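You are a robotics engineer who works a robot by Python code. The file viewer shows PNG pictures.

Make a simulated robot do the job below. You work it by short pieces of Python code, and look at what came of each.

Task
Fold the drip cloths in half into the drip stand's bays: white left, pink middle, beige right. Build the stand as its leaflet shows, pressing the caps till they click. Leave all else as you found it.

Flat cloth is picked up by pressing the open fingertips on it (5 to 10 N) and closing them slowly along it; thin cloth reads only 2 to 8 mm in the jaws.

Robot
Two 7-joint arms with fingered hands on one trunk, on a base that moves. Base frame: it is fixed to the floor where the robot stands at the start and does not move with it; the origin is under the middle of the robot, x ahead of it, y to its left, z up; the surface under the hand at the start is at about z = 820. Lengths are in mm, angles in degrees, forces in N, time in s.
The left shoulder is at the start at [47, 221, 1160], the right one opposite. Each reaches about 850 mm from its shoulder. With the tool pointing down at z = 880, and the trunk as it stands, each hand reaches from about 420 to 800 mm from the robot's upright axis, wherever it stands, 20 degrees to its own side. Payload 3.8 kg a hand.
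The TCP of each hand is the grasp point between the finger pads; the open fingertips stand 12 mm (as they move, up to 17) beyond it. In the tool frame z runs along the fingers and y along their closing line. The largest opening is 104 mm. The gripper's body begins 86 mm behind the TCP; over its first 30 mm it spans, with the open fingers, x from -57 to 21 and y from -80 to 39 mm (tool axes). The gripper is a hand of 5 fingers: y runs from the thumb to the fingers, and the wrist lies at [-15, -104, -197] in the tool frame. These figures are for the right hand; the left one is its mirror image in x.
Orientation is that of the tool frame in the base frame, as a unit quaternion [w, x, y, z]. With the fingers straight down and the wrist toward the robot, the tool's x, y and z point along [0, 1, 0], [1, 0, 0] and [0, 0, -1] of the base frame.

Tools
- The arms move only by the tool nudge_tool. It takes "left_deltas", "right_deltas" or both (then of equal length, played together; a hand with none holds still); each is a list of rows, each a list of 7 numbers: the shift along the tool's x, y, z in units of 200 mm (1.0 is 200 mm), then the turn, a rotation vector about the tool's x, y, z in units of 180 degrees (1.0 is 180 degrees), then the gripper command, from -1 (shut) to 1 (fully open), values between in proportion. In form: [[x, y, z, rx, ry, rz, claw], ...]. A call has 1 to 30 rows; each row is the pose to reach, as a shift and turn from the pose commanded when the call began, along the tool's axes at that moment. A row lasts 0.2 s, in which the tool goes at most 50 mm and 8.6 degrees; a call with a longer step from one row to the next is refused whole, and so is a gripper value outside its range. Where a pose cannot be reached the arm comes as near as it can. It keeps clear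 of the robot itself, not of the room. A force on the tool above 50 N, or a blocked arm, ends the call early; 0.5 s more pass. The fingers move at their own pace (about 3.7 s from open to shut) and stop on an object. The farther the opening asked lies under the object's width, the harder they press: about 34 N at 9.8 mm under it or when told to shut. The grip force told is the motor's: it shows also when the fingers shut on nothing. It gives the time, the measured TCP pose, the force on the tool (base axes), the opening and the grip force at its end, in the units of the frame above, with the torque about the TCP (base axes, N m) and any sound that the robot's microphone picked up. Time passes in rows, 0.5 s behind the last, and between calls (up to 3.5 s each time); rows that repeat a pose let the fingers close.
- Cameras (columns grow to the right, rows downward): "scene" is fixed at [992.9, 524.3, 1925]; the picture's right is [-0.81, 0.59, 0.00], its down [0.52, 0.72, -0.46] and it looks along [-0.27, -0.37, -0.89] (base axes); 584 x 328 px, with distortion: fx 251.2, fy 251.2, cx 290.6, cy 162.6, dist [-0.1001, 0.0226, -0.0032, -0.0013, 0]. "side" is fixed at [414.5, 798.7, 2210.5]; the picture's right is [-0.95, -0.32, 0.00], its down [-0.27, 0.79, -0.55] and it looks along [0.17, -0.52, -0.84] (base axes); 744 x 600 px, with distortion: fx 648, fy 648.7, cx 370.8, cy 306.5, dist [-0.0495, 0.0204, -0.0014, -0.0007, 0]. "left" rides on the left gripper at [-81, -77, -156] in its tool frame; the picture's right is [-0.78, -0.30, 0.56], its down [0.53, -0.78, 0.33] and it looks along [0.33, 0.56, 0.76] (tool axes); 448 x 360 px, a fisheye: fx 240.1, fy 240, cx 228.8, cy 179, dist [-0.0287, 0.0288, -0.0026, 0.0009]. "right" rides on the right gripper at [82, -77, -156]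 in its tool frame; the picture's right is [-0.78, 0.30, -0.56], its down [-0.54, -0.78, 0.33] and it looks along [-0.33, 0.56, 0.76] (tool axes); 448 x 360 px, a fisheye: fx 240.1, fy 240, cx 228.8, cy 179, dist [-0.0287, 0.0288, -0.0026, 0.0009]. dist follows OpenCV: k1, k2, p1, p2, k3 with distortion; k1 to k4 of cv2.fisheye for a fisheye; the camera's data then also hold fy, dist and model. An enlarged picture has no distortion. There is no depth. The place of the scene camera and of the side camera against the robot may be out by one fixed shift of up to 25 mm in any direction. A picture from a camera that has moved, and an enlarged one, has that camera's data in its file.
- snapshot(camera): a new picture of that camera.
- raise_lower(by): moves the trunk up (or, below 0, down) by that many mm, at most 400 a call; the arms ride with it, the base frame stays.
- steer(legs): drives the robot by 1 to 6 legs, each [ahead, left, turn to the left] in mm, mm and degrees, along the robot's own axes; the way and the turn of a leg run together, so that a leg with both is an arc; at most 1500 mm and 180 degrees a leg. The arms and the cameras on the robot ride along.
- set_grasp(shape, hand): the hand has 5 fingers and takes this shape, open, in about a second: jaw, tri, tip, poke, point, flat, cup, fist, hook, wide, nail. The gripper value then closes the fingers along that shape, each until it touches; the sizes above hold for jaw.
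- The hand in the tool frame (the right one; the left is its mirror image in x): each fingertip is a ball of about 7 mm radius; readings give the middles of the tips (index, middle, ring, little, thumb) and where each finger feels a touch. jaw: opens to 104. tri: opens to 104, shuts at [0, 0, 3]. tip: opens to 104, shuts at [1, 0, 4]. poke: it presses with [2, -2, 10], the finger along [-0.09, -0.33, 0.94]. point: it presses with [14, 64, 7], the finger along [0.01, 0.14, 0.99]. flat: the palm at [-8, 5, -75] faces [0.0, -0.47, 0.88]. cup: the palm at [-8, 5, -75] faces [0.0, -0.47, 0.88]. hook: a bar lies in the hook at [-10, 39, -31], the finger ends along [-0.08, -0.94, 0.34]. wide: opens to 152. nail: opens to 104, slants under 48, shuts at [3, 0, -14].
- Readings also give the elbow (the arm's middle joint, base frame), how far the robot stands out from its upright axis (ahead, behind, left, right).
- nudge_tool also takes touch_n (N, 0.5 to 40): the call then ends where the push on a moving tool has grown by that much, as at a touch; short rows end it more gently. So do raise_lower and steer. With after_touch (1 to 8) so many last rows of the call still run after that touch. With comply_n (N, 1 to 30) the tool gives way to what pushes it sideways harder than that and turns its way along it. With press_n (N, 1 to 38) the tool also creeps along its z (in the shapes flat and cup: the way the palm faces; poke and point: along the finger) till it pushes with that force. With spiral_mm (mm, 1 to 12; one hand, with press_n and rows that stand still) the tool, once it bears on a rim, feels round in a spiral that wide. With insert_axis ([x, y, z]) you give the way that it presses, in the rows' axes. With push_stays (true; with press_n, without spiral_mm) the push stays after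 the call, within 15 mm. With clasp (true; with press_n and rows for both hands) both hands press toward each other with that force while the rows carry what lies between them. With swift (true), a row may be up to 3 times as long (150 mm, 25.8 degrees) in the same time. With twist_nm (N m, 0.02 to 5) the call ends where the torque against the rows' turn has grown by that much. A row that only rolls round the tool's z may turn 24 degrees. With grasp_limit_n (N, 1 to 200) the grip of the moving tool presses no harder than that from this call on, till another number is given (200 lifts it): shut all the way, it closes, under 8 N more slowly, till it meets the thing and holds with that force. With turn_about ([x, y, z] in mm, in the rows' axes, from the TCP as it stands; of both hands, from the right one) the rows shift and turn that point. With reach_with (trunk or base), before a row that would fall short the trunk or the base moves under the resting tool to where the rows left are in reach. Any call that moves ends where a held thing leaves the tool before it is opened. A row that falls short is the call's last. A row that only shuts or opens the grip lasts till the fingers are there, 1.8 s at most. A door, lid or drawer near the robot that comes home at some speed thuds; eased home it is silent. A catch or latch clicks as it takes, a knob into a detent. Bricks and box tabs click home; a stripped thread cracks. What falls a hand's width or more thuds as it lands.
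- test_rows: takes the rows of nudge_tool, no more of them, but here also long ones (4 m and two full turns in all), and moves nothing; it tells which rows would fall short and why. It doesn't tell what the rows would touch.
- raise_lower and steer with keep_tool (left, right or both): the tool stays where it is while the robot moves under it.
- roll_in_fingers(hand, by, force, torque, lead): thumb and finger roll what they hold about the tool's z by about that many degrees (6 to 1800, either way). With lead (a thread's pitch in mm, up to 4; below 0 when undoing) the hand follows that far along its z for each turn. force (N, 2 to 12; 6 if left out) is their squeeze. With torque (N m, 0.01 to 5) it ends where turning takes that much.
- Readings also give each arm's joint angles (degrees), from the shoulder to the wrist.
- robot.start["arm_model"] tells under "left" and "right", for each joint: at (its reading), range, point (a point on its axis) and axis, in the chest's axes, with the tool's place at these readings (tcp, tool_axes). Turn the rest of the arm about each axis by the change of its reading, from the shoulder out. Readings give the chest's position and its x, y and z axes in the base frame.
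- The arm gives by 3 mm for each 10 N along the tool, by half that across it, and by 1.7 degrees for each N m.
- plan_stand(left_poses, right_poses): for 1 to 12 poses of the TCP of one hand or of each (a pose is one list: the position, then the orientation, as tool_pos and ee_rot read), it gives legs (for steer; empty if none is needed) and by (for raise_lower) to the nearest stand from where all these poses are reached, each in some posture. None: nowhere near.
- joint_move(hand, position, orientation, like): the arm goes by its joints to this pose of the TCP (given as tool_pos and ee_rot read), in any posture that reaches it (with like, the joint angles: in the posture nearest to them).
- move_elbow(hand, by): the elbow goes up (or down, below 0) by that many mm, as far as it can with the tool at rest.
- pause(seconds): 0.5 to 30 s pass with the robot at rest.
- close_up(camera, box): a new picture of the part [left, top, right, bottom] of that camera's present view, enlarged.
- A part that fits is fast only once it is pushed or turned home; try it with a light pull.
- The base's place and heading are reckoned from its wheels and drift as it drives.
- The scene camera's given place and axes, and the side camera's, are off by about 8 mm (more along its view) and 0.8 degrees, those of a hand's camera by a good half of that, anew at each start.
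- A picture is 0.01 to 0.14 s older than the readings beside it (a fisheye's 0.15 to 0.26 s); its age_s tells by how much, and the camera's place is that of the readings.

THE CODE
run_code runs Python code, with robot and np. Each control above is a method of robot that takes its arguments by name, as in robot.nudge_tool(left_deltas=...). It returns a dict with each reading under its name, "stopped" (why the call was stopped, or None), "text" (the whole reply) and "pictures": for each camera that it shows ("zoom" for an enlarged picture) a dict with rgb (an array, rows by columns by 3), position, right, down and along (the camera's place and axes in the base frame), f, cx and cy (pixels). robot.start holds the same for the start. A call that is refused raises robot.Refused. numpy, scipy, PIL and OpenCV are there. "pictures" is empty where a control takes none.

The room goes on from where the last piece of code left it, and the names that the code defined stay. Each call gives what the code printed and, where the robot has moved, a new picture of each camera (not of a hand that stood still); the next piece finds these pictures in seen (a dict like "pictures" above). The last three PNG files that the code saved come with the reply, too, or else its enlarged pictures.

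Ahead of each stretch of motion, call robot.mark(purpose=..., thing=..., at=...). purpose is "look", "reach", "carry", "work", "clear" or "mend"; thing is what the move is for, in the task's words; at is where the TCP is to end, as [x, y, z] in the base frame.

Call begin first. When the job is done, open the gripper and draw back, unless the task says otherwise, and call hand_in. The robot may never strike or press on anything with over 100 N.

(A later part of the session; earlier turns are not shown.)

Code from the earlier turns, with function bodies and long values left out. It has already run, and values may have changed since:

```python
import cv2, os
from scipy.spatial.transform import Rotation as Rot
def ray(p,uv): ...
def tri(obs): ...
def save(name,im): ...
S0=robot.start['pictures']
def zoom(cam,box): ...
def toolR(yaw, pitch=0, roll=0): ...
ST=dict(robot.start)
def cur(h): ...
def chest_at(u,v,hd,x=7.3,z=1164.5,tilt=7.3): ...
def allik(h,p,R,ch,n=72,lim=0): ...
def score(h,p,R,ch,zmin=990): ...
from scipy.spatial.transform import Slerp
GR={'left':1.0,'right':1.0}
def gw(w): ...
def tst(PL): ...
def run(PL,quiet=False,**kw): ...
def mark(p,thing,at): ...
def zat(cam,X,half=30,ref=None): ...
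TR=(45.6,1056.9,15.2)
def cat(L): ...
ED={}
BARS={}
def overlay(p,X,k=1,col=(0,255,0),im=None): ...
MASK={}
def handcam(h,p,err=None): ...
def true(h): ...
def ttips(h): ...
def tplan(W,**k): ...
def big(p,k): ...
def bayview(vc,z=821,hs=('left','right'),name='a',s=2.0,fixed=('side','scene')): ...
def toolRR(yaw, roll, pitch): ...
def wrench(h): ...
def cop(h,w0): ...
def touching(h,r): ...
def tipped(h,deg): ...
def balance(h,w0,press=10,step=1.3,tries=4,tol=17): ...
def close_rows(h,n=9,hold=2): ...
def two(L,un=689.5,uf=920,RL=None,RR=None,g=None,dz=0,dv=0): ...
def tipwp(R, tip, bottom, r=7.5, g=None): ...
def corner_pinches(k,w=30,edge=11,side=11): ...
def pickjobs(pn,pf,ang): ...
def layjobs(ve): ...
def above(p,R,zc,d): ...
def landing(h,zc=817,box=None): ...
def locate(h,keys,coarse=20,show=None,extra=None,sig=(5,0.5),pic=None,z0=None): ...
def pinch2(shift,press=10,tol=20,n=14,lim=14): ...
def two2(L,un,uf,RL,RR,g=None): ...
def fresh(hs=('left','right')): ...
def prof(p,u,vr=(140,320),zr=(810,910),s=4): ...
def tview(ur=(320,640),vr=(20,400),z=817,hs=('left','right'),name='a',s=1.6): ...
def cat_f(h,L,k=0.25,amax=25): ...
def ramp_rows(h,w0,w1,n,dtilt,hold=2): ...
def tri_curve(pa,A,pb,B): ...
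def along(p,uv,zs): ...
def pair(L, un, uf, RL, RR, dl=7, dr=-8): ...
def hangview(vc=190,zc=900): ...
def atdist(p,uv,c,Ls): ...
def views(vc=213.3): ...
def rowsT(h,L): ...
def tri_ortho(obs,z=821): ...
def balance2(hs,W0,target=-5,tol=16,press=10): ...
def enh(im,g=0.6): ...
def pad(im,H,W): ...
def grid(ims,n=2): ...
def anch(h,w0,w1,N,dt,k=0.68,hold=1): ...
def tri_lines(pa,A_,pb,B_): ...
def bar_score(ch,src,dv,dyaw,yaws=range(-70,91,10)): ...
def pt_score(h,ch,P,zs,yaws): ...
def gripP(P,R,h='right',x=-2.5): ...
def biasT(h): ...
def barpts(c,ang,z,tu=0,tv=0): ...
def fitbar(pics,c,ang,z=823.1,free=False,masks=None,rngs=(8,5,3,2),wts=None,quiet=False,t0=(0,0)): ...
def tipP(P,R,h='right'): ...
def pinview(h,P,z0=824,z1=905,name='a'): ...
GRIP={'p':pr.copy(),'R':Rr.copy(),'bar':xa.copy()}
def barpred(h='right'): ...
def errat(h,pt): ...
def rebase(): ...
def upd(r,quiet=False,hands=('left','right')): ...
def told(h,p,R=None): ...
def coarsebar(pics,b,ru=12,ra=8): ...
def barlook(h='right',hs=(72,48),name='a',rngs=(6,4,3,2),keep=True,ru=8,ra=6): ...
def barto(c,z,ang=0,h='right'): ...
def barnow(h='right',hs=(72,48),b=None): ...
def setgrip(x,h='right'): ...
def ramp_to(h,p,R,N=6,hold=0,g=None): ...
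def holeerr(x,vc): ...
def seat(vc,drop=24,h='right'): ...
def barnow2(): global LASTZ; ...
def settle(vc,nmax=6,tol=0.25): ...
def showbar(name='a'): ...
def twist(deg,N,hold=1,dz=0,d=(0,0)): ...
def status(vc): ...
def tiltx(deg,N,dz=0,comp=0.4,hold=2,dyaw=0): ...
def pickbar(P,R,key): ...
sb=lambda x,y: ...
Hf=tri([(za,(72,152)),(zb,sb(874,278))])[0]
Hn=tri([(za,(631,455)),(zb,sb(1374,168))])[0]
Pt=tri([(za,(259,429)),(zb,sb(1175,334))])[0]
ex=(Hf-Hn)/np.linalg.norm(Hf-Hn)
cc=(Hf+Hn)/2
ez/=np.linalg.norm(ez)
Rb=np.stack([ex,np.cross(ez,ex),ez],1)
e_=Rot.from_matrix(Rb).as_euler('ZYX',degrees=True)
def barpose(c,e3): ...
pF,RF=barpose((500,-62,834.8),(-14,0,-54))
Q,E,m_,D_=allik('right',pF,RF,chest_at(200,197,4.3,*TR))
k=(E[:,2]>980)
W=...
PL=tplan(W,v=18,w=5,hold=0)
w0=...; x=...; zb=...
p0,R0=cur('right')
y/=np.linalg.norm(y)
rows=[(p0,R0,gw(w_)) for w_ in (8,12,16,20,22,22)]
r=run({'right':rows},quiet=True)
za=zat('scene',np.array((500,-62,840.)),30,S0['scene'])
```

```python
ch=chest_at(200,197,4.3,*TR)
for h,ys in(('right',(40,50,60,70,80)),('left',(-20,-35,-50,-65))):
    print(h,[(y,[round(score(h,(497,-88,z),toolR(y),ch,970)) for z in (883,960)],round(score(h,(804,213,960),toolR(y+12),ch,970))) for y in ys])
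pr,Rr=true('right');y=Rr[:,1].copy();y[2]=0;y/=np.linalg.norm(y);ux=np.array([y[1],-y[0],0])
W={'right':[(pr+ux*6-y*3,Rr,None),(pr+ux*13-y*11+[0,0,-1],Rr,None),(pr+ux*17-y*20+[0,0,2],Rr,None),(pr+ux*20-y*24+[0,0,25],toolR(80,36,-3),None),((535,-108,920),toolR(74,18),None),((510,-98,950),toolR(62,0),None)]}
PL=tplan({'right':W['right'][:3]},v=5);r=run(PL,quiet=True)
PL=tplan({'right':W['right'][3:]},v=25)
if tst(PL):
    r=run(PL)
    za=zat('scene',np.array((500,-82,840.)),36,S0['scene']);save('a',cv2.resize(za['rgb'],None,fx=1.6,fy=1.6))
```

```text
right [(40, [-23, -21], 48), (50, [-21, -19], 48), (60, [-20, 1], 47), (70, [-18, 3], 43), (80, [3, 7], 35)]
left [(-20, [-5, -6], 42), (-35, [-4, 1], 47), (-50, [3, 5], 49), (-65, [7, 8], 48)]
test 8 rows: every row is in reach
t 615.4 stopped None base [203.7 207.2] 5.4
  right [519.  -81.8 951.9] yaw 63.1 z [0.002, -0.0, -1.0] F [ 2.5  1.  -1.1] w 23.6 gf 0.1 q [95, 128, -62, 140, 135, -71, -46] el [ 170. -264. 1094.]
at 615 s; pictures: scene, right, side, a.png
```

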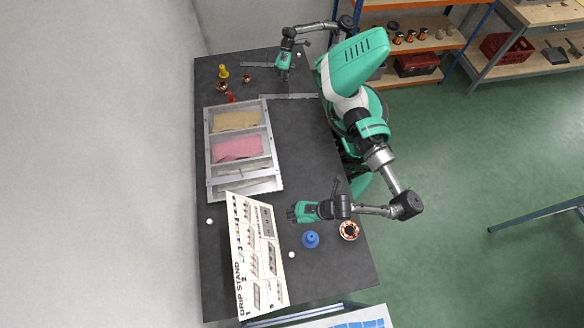

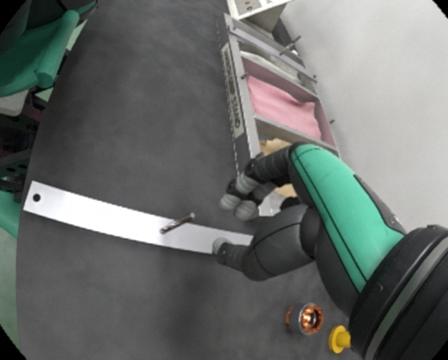

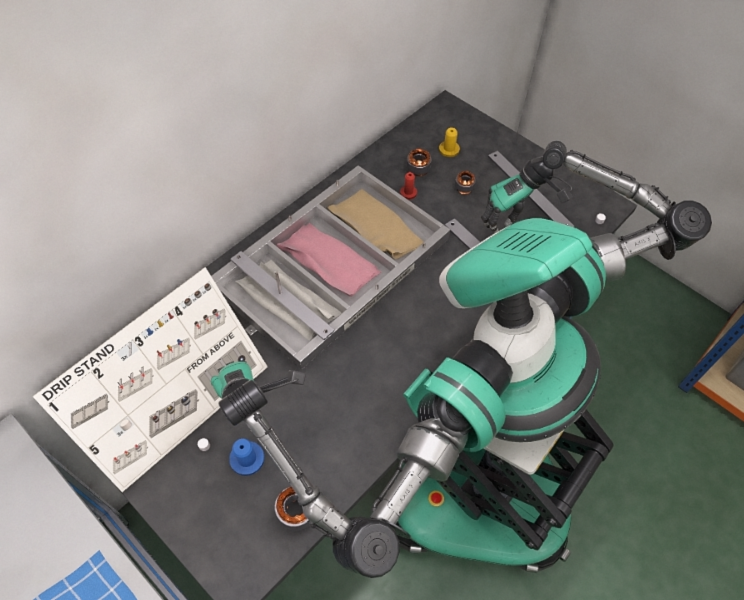

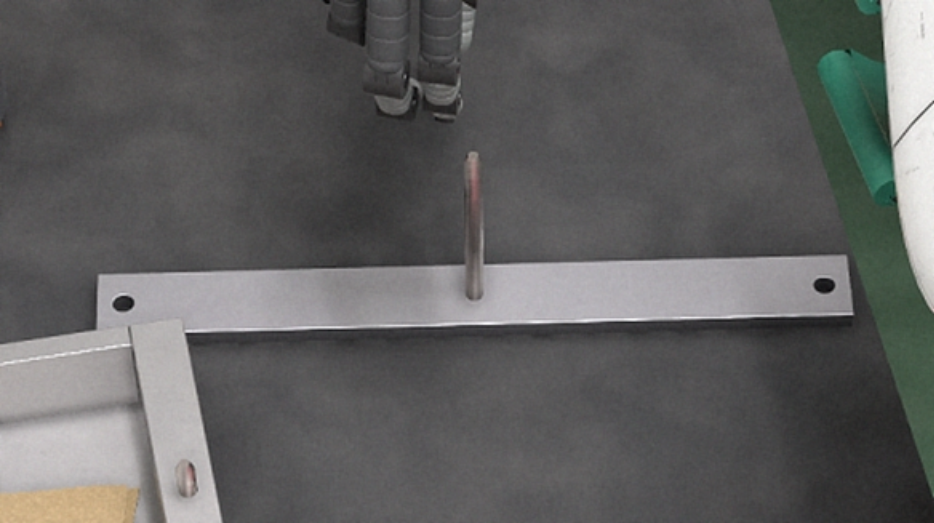

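```python
zs_=zat('side',np.array((560,-90,823.)),60,S0['side'])
P0=ray(za,(474/1.6,297/1.6))[0];c_=za['position']+P0*(823.1-za['position'][2])/P0[2];print(c_)
xb=fitbar([za],c_[:2],-12,rngs=(10,6,3,2));BARS['B']=(np.array([xb[0],xb[1],823.1]),xb[2]);ED['B']=barpts(xb[:2],xb[2],823.1);PB=xb[:2]
r=robot.set_grasp(shape='tip',hand='right');upd(r,True);GR['right']=1.
im=locate('right',['B','tray','table'],4);save('a',grid([im,overlay(za,ED['B'][0],1.5)]))
for y in (62,68,74):
    R=toolR(y);print(y);tst(tplan({'right':[((*PB,930),R,None),((*PB,885),R,None),((*PB,975),R,None)]},v=10))
```

```text
[497.4 -78.1 823.1]
bar [497.17, -79.81, -9.21, 823.1, 0.0, -0.0] n [139] med 0.12
right err [ -8.8 -15.   -4.3] [-0.28, -0.16, -1.32] pts 526 / 611 med px 0.26 true [510.5 -97.2 947.6]
62
test 18 rows: right hand would fall short: row 4, 5, 6, 7, 8, 9, 10, 11, 12 (row 4: joint 4 at its end (1 is at the shoulder); short by 8.0 mm and 0.0 degrees; another posture of the arm reaches the last pose; with reach_with the robot looks for a place from which the rows are in reach)
68
test 18 rows: right hand would fall short: row 8 (row 8: joint 4 at its end (1 is at the shoulder); short by 10.0 mm and 0.0 degrees; another posture of the arm reaches the last pose; with reach_with the robot looks for a place from which the rows are in reach)
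74
test 18 rows: every row is in reach
at 619 s; pictures: scene, right, side, a.png
```

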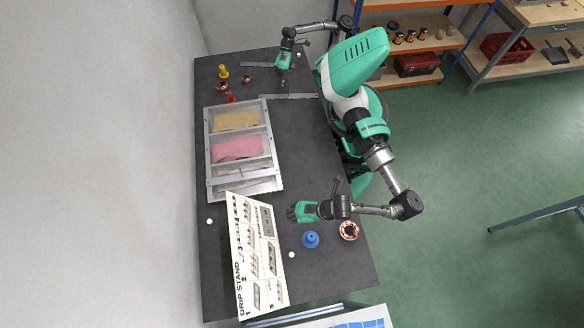

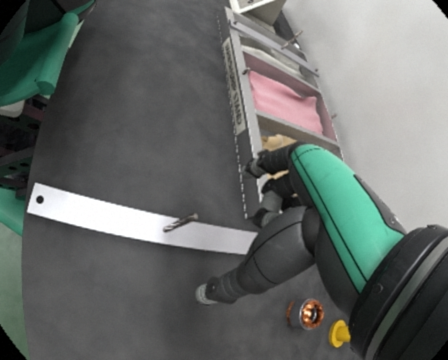

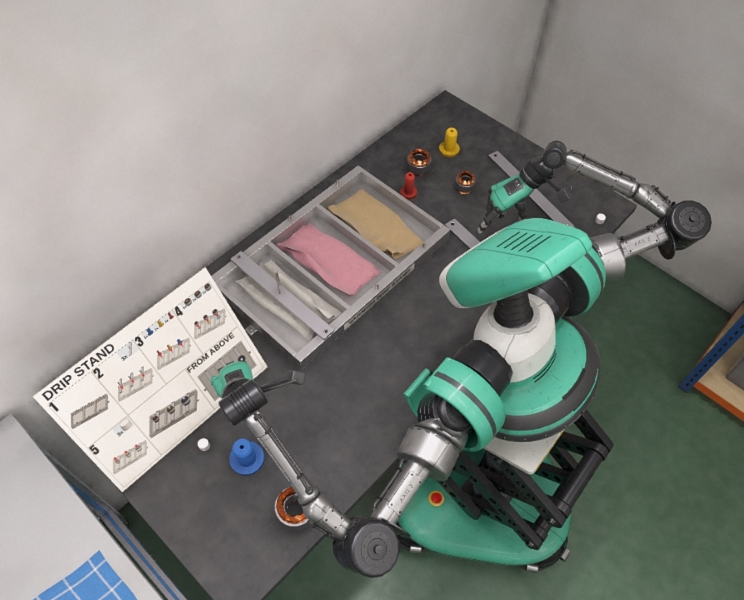

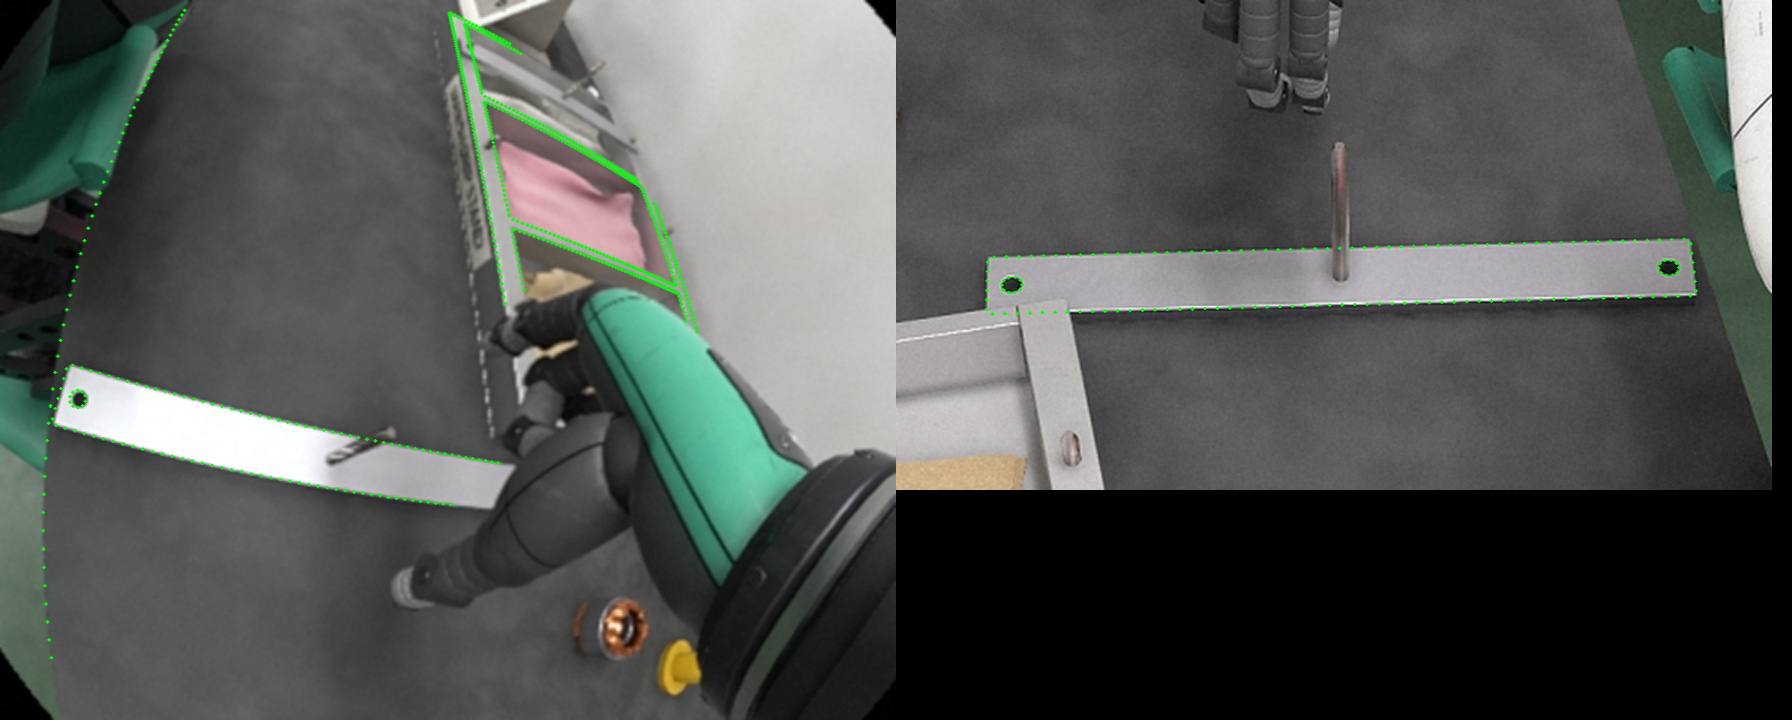

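```python
RB=toolR(112);tp=lambda P,z,R:np.array([P[0],P[1],z])-R[:,0]*1.0
ok=tst(tplan({'right':[(tp(PB,930,RB),RB,None),(tp(PB,885,RB),RB,None),(tp(PB,965,RB),RB,None),((804,213,965),toolR(121),None),((804,213,925),toolR(121,-8),None)]},v=30))
def pickbar(P,R,keys,lim=8.5):
    r=run(tplan({'right':[(tp(P,905,R),R,gw(24)),(tp(P,886,R),R,gw(24))]},v=10,hold=1),quiet=True)
    locate('right',keys,2);p,Rt=true('right');d=Rt.T@(np.r_[P,883]-p);print('pin in tool',d)
    p0,R0=cur('right');dd=R0[:,0]*(d[0]-1.0)+R0[:,1]*(d[1]+0.3)
    rows=[(p0+dd*min(k/2,1),R0,float(g)) for k,g in enumerate(np.linspace(gw(22),-1,7),1)];rows+=[rows[-1]]*3
    r=run({'right':rows},grasp_limit_n=lim);print(np.array(ST['right_fingertips'])[[0,4]].tolist())
    t=ST['right_touch'];return t[0] is not None and t[4] is not None and 6<ST['right_grip_width']<15 and abs(t[0][0]-t[4][0])<2.5
if ok:
    mark('reach','bar',(*PB,886))
    r=run(tplan({'right':[((503,-88,948),toolR(88),gw(55)),(tp(PB,932,RB),RB,gw(24))]},v=10,w=5,hold=1))
    locate('right',['B','tray','table'],4);pinview('right',PB)
    p,Rt=true('right');print('pin in tool',Rt.T@(np.r_[PB,905]-p))
```

```text
test 28 rows: every row is in reach
t 624.1 stopped None base [203.7 207.2] 5.4
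  right [505.7 -64.1 936.8] yaw 113.4 z [-0.009, 0.009, -1.0] F [-0.4  1.8 -2.1] w 21.3 gf 0.0 q [94, 108, -65, 131, 140, -93, -79] el [ 269. -296. 1078.]
right err [ -7.8 -13.7  -4.4] [-0.4, -0.14, -1.25] pts 329 / 334 med px 0.27 true [497.9 -77.7 932.4]
pin in tool [ 1.3 -1.8 27.4]
at 624 s; pictures: scene, right, side, a.png
```

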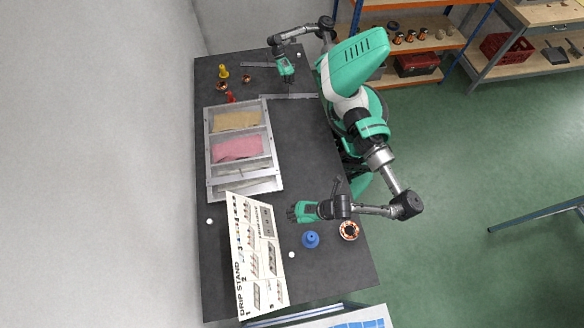

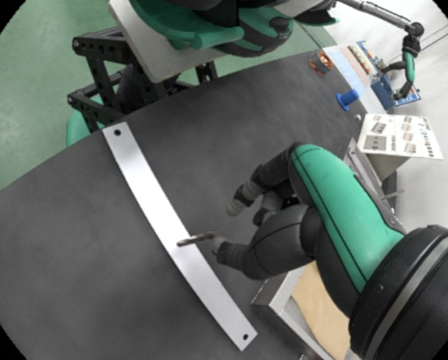

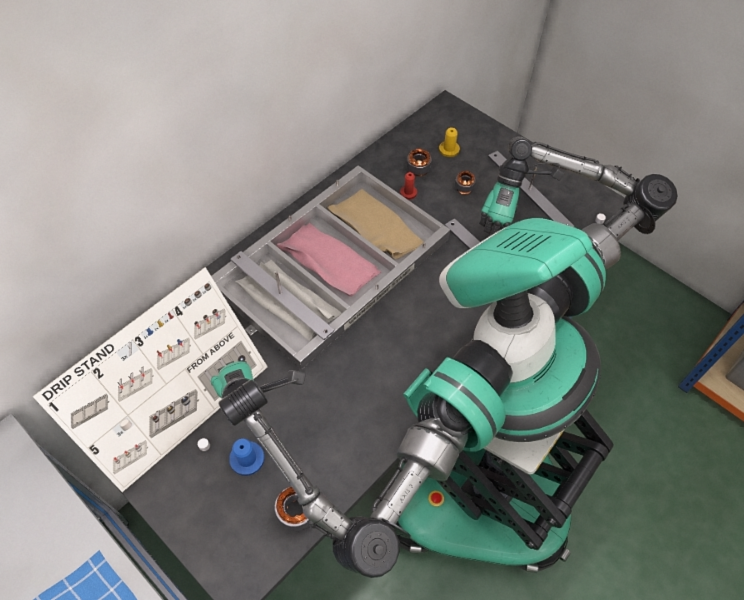

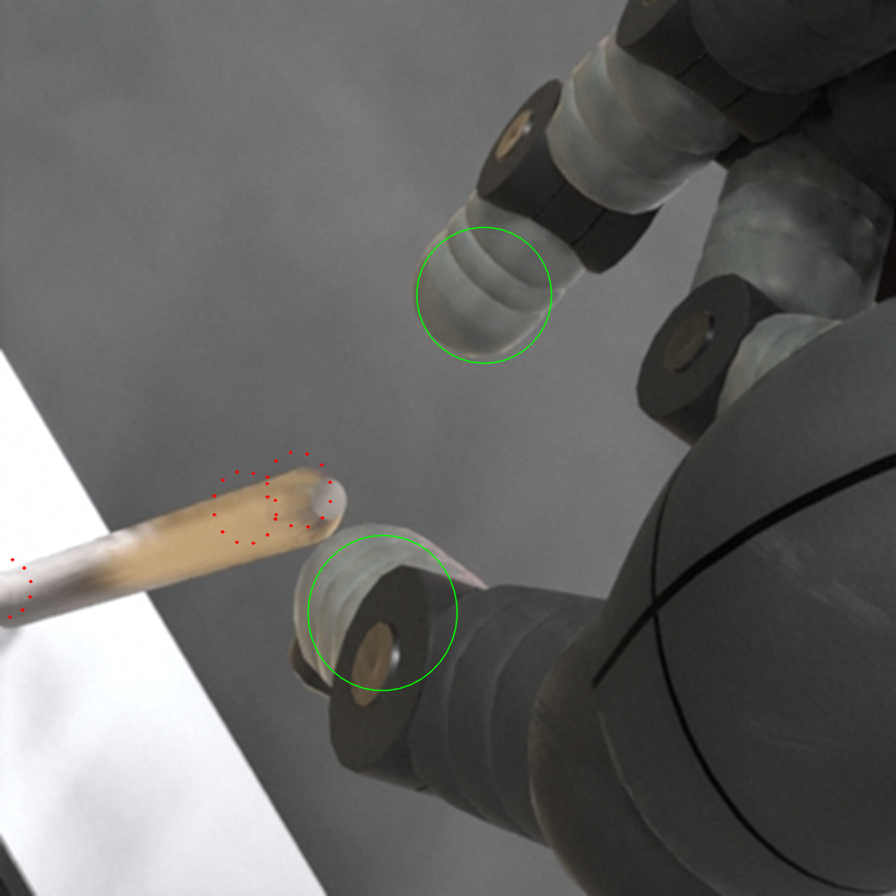

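```python
locate('right',['B'],2)
ok=pickbar(PB,RB,['B']);pinview('right',PB);print(ok)
```

```text
right err [ -8.1 -14.1  -4. ] [-0.18, -0.03, -1.09] pts 136 / 136 med px 0.2 true [497.6 -78.2 932.8]
right err [ -8.1 -13.9  -4. ] [-0.23, -0.04, -1.1] pts 124 / 126 med px 0.22 true [498.6 -79.9 885.7]
pin in tool [1.3 0.7 2.7]
t 628.6 stopped None base [203.7 207.2] 5.4
  right [506.2 -65.1 890.2] yaw 113.4 z [0.0, 0.0, -1.0] F [ 0.1  0.3 -0.6] w 13.1 gf 8.6 q [90, 109, -70, 134, 134, -86, -84] el [ 263. -294. 1081.]
  >> right_touch: [[-0.6, 3.2, 2.4], -, -, -, [-0.9, -4.9, 2.0]]
[[1.7, 7.7, 1.4], [2.0, -10.4, 1.3]]
True
at 629 s; pictures: scene, right, side, a.png
```

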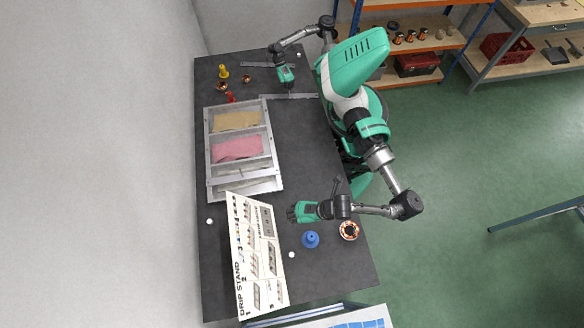

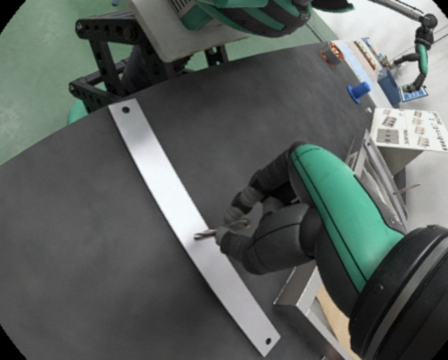

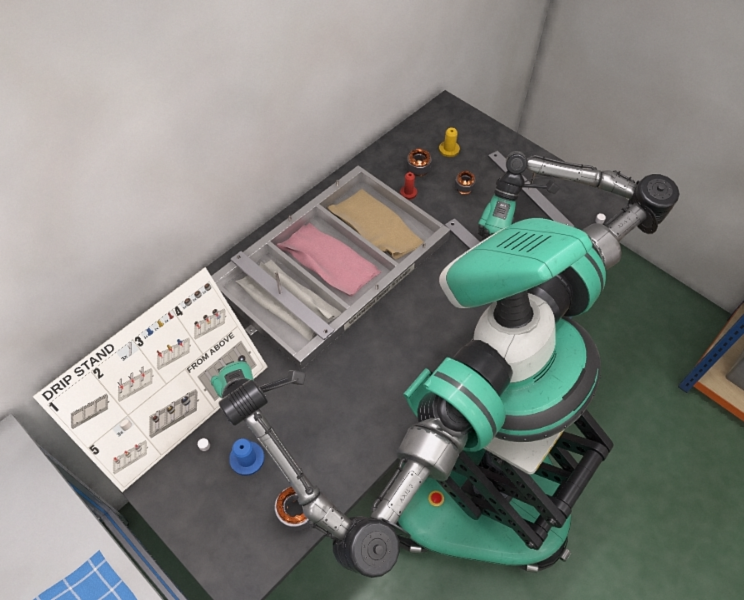

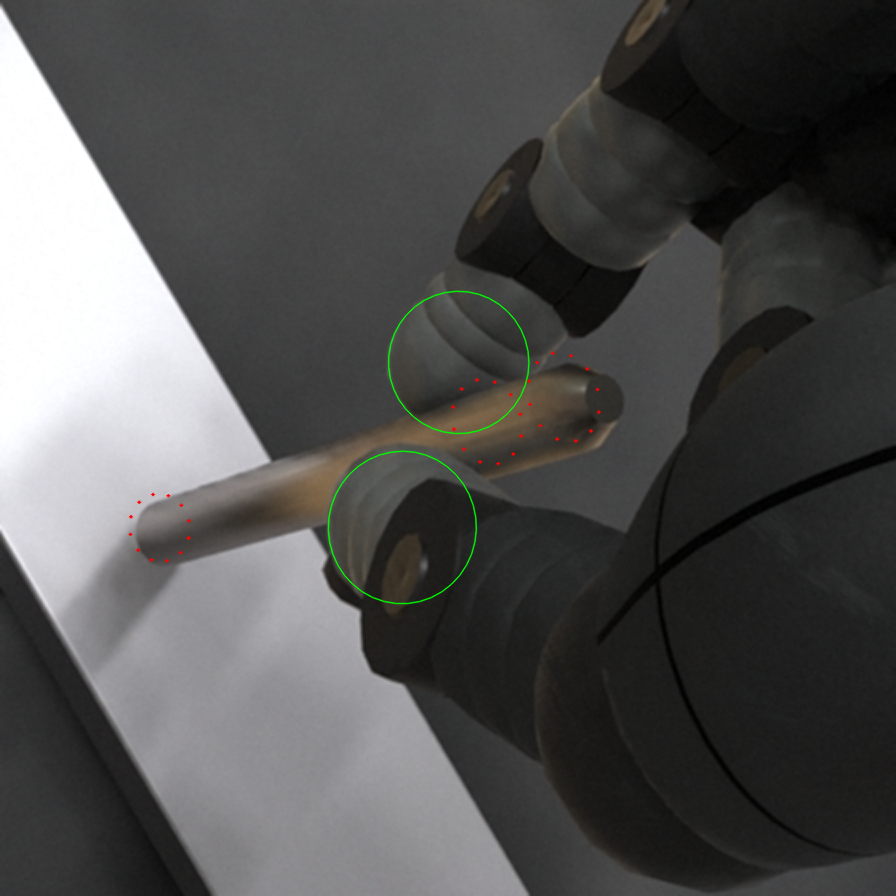

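```python
def recentre(dx,dy=0):
    p0,R0=cur('right');dd=R0[:,0]*dx+R0[:,1]*dy
    rows=[(p0,R0,gw(12)),(p0,R0,gw(17)),(p0+dd*.5,R0,gw(17)),(p0+dd,R0,gw(17))]+[(p0+dd,R0,float(g)) for g in np.linspace(gw(14),-1,5)]+[(p0+dd,R0,-1.)]*3
    r=run({'right':rows});print(np.array(ST['right_fingertips'])[[0,4]].tolist())
recentre(-2.4,-0.3);pinview('right',PB)
```

```text
t 631.6 stopped None base [203.7 207.2] 5.4
  right [508.2 -64.7 889.8] yaw 113.4 z [0.0, 0.0, -1.0] F [ 0.6  0.4 -1.4] w 12.0 gf 8.7 q [90, 109, -70, 133, 134, -86, -84] el [ 265. -295. 1081.]
  >> right_touch: [[1.1, 3.3, 3.3], -, -, -, [0.8, -4.7, 2.0]]
[[2.0, 8.6, 3.0], [0.0, -9.9, 2.0]]
at 632 s; pictures: scene, side, a.png
```

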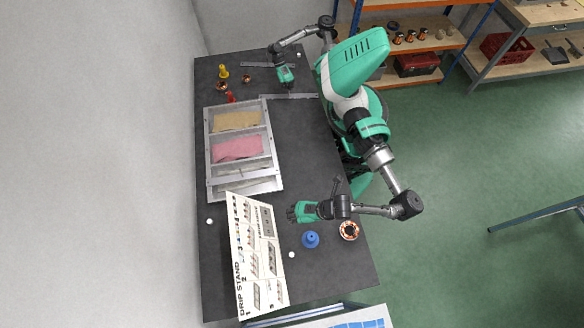

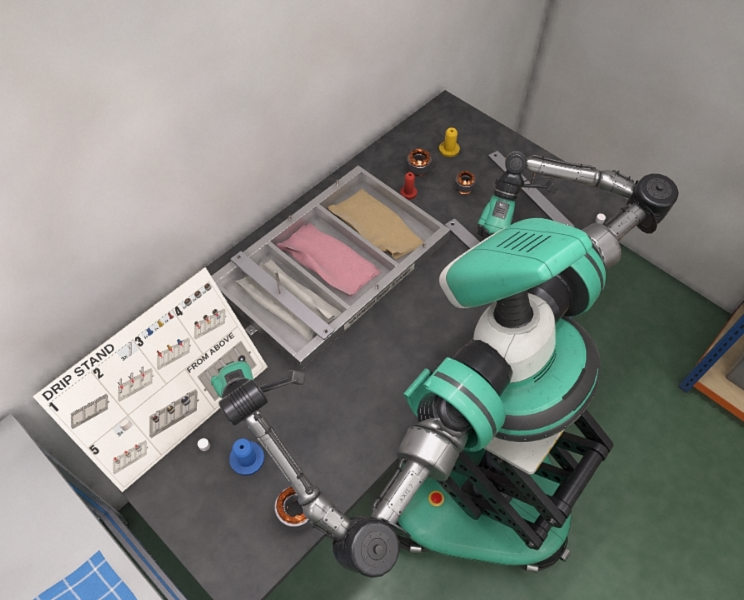

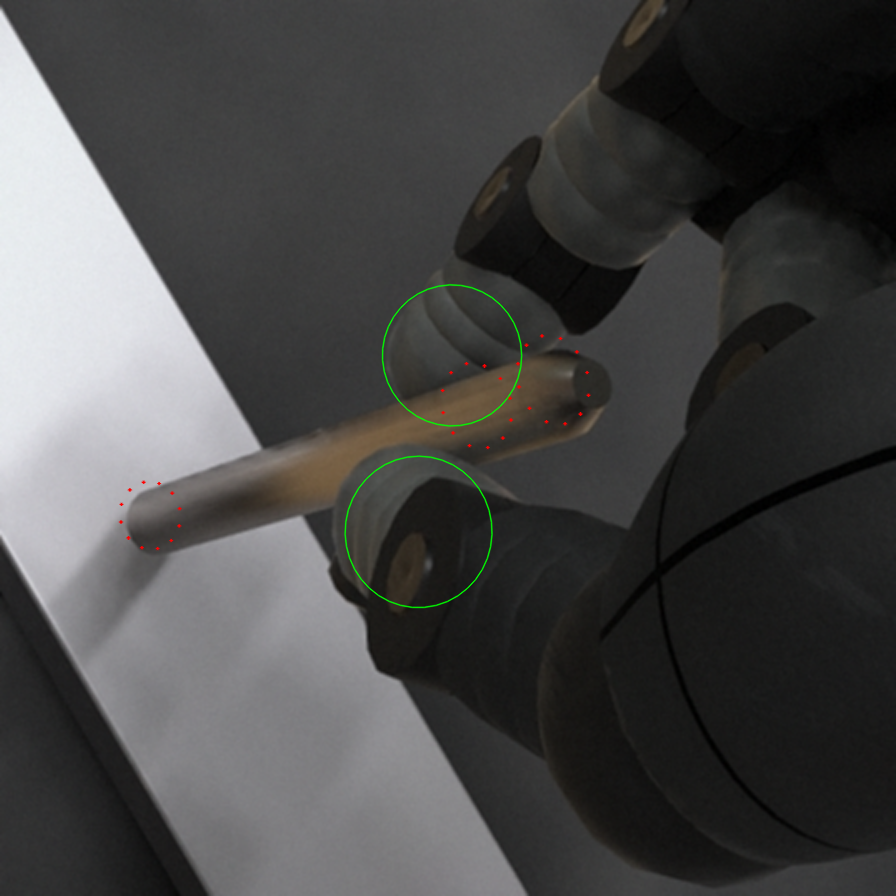

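```python
c_,a_=BARS['B'];setgrip([c_[0],c_[1],a_,823.1,0,0]);mark('carry','bar',(804,213.3,950))
def glide(h,wps,N,ramp=5):
    L=tplan({h:wps},v=1.0,w=0.25)[h];p0,R0=cur(h);L=[(p0,R0,GR[h])]+L;wt=np.minimum(np.minimum(np.arange(N)+.5,N-np.arange(N)-.5)/ramp,1);s=np.cumsum(wt)/wt.sum()*(len(L)-1)
    P_=np.array([l[0] for l in L]);sl=Slerp(np.arange(len(L)),Rot.from_matrix([l[1] for l in L]));G=[l[2] for l in L];i=np.arange(len(L));s=np.clip(s,0,len(L)-1)
    return {h:[(np.array([np.interp(t,i,P_[:,k]) for k in range(3)]),sl(t).as_matrix(),float(np.interp(t,i,G))) for t in s]}
def inhand(h='right',name=None):
    H=handcam(h,robot.snapshot(camera=h)['pictures'][h]);b=barpred(h);mk=lambda X,uv:MASK[h][np.clip(uv[:,1],0,359).astype(int),np.clip(uv[:,0],0,447).astype(int)]>0
    zb=zat('scene',b[[0,1,3]],50,S0['scene']);x=fitbar([H,zb],b[:2],b[2],b[3],free=True,masks=[mk,None],rngs=(9,6,4,2),t0=b[4:],wts=[2,1],quiet=True)
    print(ST['time'],'pred',b.round(1).tolist(),'fit',x.round(1).tolist(),'w',ST[h+'_grip_width'],ST[h+'_touch'],np.array(ST[h+'_fingertips'])[[0,4]].tolist())
    if name: X=barpts(x[:2],*x[2:])[0];save(name,grid([overlay(H,X,2),overlay(zb,X,1.5)]))
    return x
pr,Rr=true('right')
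r=run(glide('right',[(pr+[0,0,20],Rr,None)],6,3),quiet=True);print(r['stopped']);x=inhand(name='a')
```

```text
None
633.2 pred [497.8, -79.3, -9.7, 843.5, -0.0, 0.0] fit [498.2, -80.3, -14.5, 843.0, -0.1, -0.2] w 11.6 [[1.7, 4.0, 3.0], None, None, None, [0.7, -4.3, 2.1]] [[1.0, 8.9, 2.4], [0.4, -9.1, 1.9]]
at 633 s; pictures: scene, right, side, a.png
```

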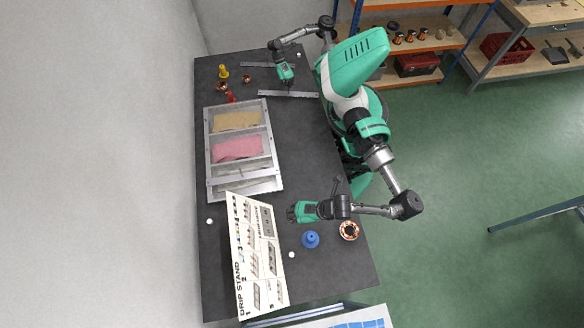

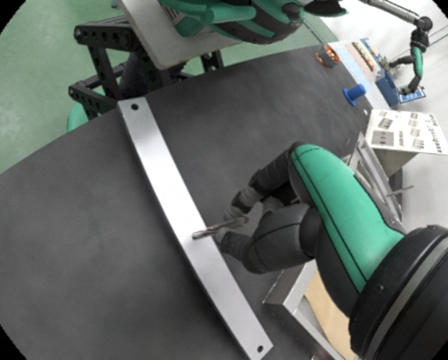

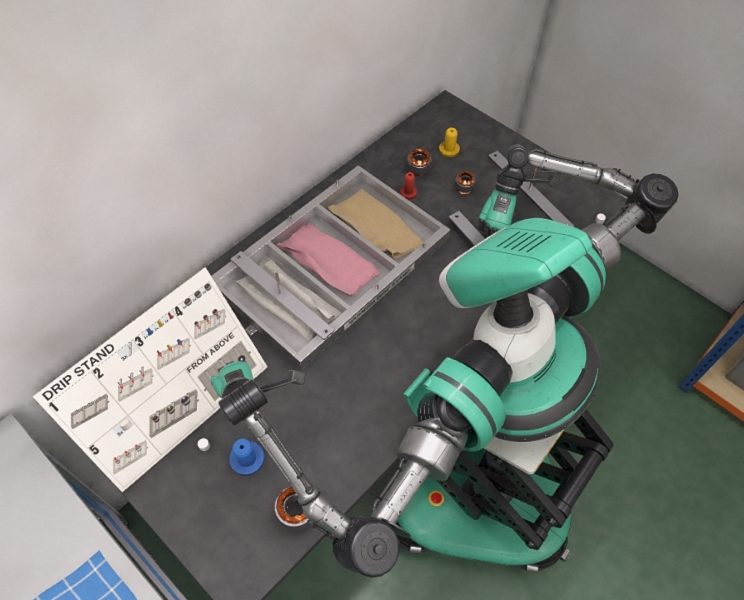

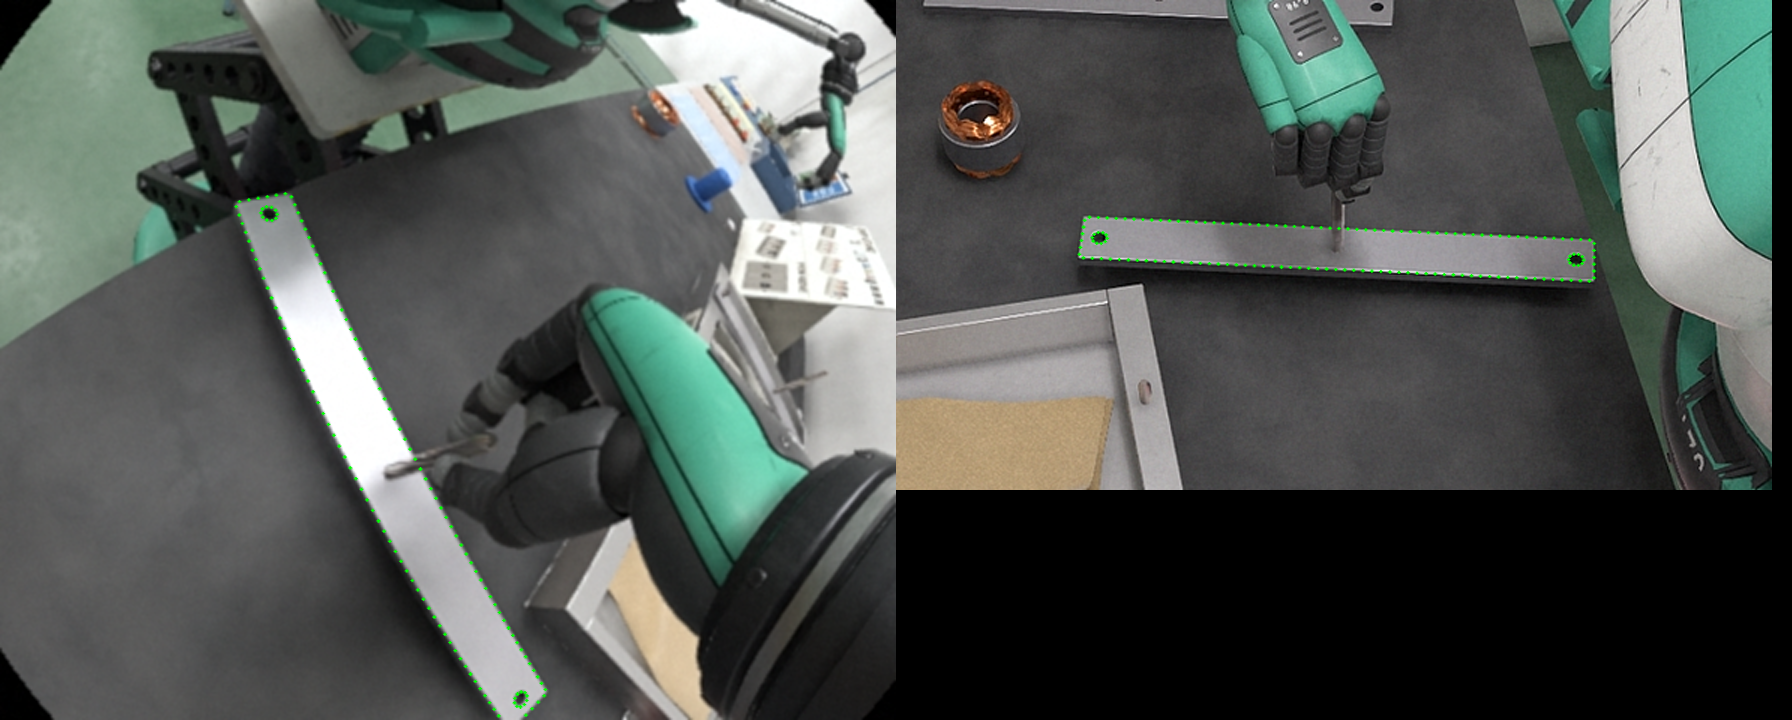

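```python
setgrip(x);pr,Rr=true('right')
def tiltR(R,deg): return Rot.from_rotvec(R[:,0]*np.radians(deg)).as_matrix()@R
p2,R2=barto((804,213.3),892);y2=R2[:,1]
p2t=p2+y2*62*0.5*np.radians(7);R2t=tiltR(R2,7)
wps=[(pr+[4,0,45],Rr,None),(pr+[40,28,66],toolR(115),None),((700,110,p2[2]+12),R2,None),(p2t+[-12,-12,7],R2t,None),(p2t,R2t,None)]
PL=glide('right',wps,30,5);print(max(np.linalg.norm(a[0]-b[0]) for a,b in zip(PL['right'][1:],PL['right'][:-1])))
if tst(PL):
    r=run(PL)
    if not r['stopped']:
        setgrip([804,213.3,0,892,-1.5,0]);b=barpred();setgrip(coarsebar([zat('side',b[[0,1,3]],72,S0['side']),zat('scene',b[[0,1,3]],48,S0['scene'])],b,8,8))
        m,xl=settle(213.3,nmax=3);showbar()
```

```text
19.07198247651653
test 30 rows: every row is in reach
t 639.5 stopped None base [203.7 207.2] 5.4
  right [804.3 240.4 959. ] yaw 127.8 z [0.072, -0.092, -0.993] F [-0.9  1.8 -5.5] w 6.7 gf 8.5 q [110, 6, -73, 39, 111, -103, -83] el [ 594.   17. 1089.]
  >> right_touch: [[2.0, 4.2, 4.6], -, -, -, [0.8, -4.7, 2.1]]
639.5 [804.57, 214.12, -0.57, 891.24, -3.46, -1.91] [[0.6, 2.4], [0.6, -0.8]]
640.0 [804.57, 213.56, -1.28, 890.9, -3.31, -2.19] [[0.6, 3.8], [0.5, -3.3]] 6.7
640.5 [804.3, 215.03, -4.29, 890.32, -3.06, -0.92] [[0.8, 13.7], [-0.1, -10.3]] 5.1
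641.0 [804.35, 214.46, -3.33, 889.95, -2.97, -1.32] [[0.6, 10.5], [0.1, -8.2]] 4.9
at 641 s; pictures: scene, right, side, a.png
```

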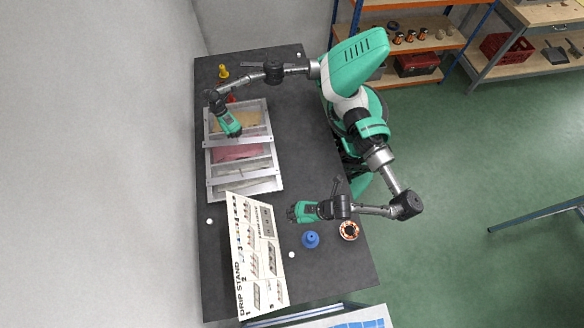

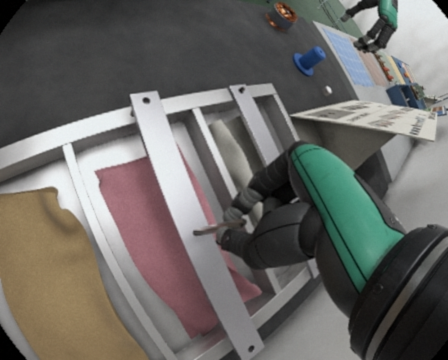

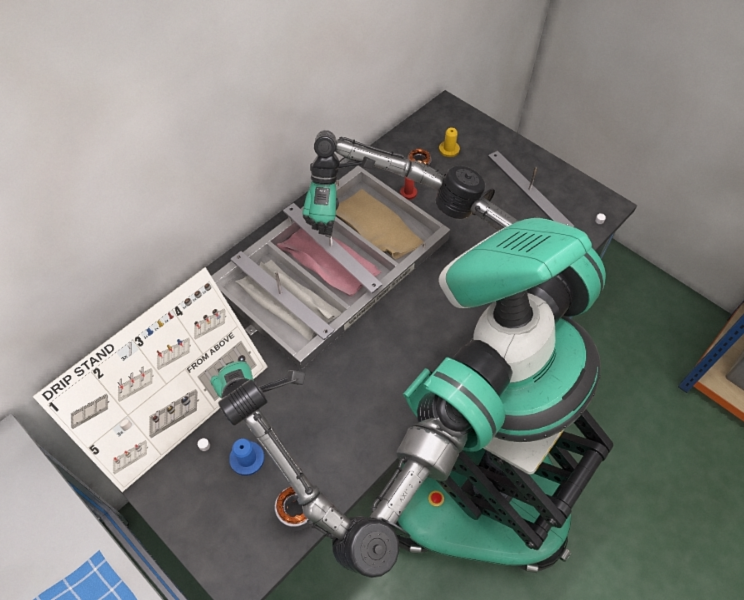

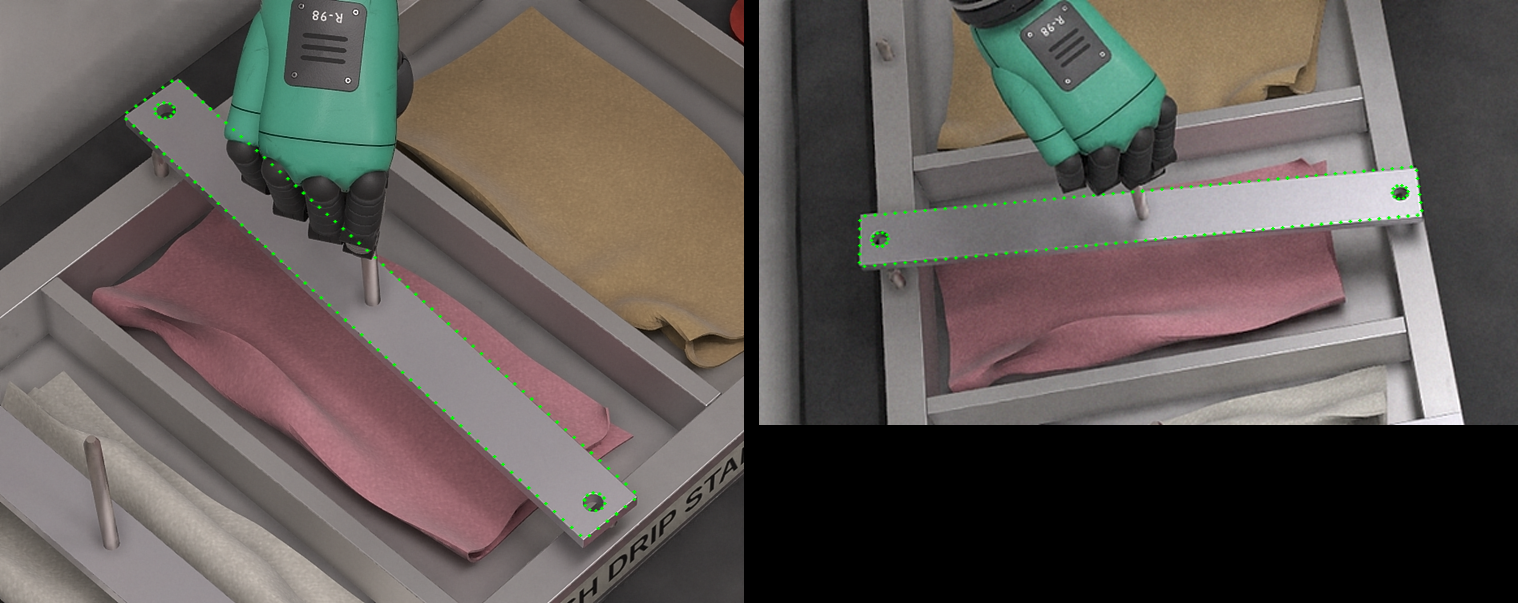

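```python
setgrip(xl);mark('work','bar',true('right')[0]-[0,0,25])
twist(4.5,5,hold=0,d=(-0.3,-0.9));x=status(213.3);print(ST['right_touch']);showbar()
```

```text
642.4 [804.79, 215.2, 0.18, 890.73, -3.55, -0.52] [[0.8, 1.4], [0.8, 2.4]] F [-1.0, 2.1, -4.9] w 4.9 handyaw 130.9 [[0.3, 9.3, 3.5], [0.8, -8.5, 2.9]]
[[1.6, 4.4, 4.4], None, None, None, [0.6, -2.9, 3.1]]
at 642 s; pictures: scene, right, side, a.png
```

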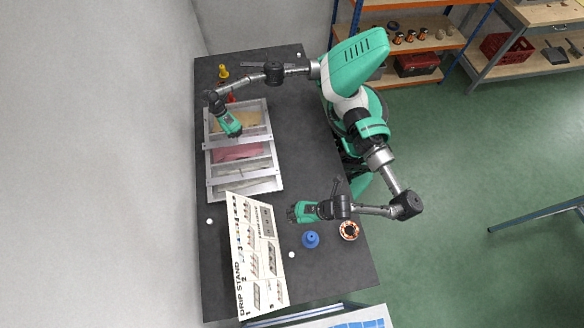

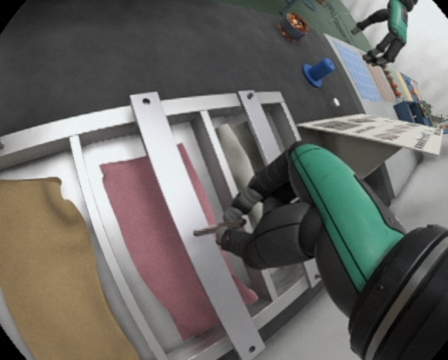

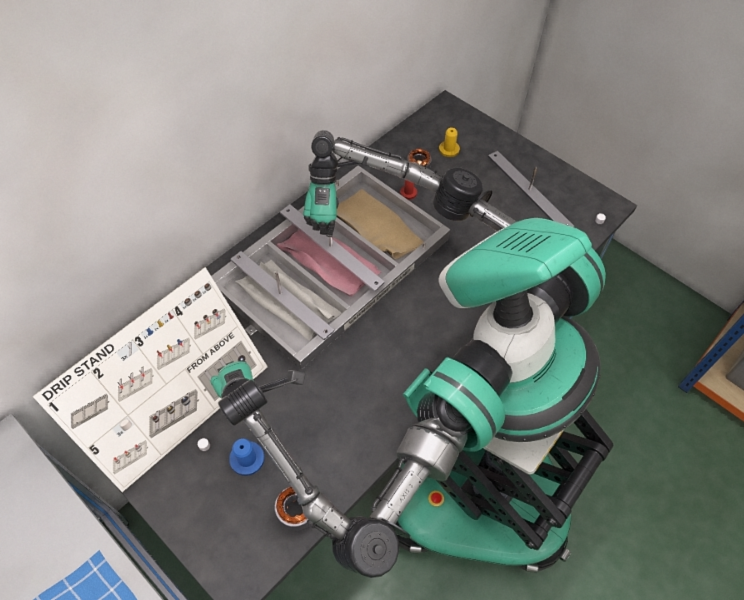

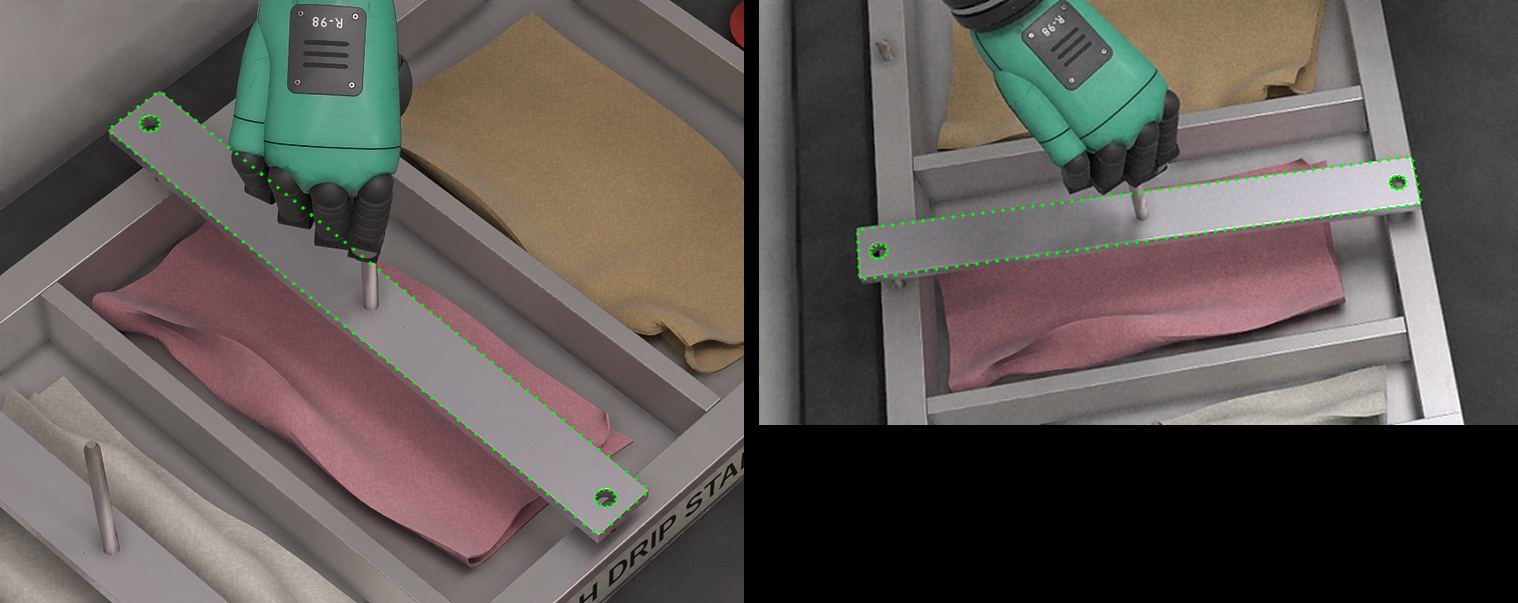

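```python
import inspect
x=status(213.3)
mark('carry','second bar onto the middle dowels',[804,213,928])
twist(0,5,dz=-5,d=(-0.7,-1.6));x=status(213.3);showbar('a')
```

```text
642.4 [804.76, 215.26, 0.19, 890.79, -3.56, -0.48] [[0.8, 1.4], [0.8, 2.5]] F [-1.0, 2.1, -4.9] w 4.9 handyaw 130.9 [[0.3, 9.3, 3.5], [0.8, -8.5, 2.9]]
643.7 [803.64, 212.92, 0.14, 885.9, -3.28, -0.87] [[-0.4, -0.8], [-0.4, 0.0]] F [-0.7, 2.0, -5.3] w 4.9 handyaw 131.0 [[0.3, 9.3, 3.5], [0.8, -8.5, 2.9]]
at 644 s; pictures: scene, right, side, a.png
```

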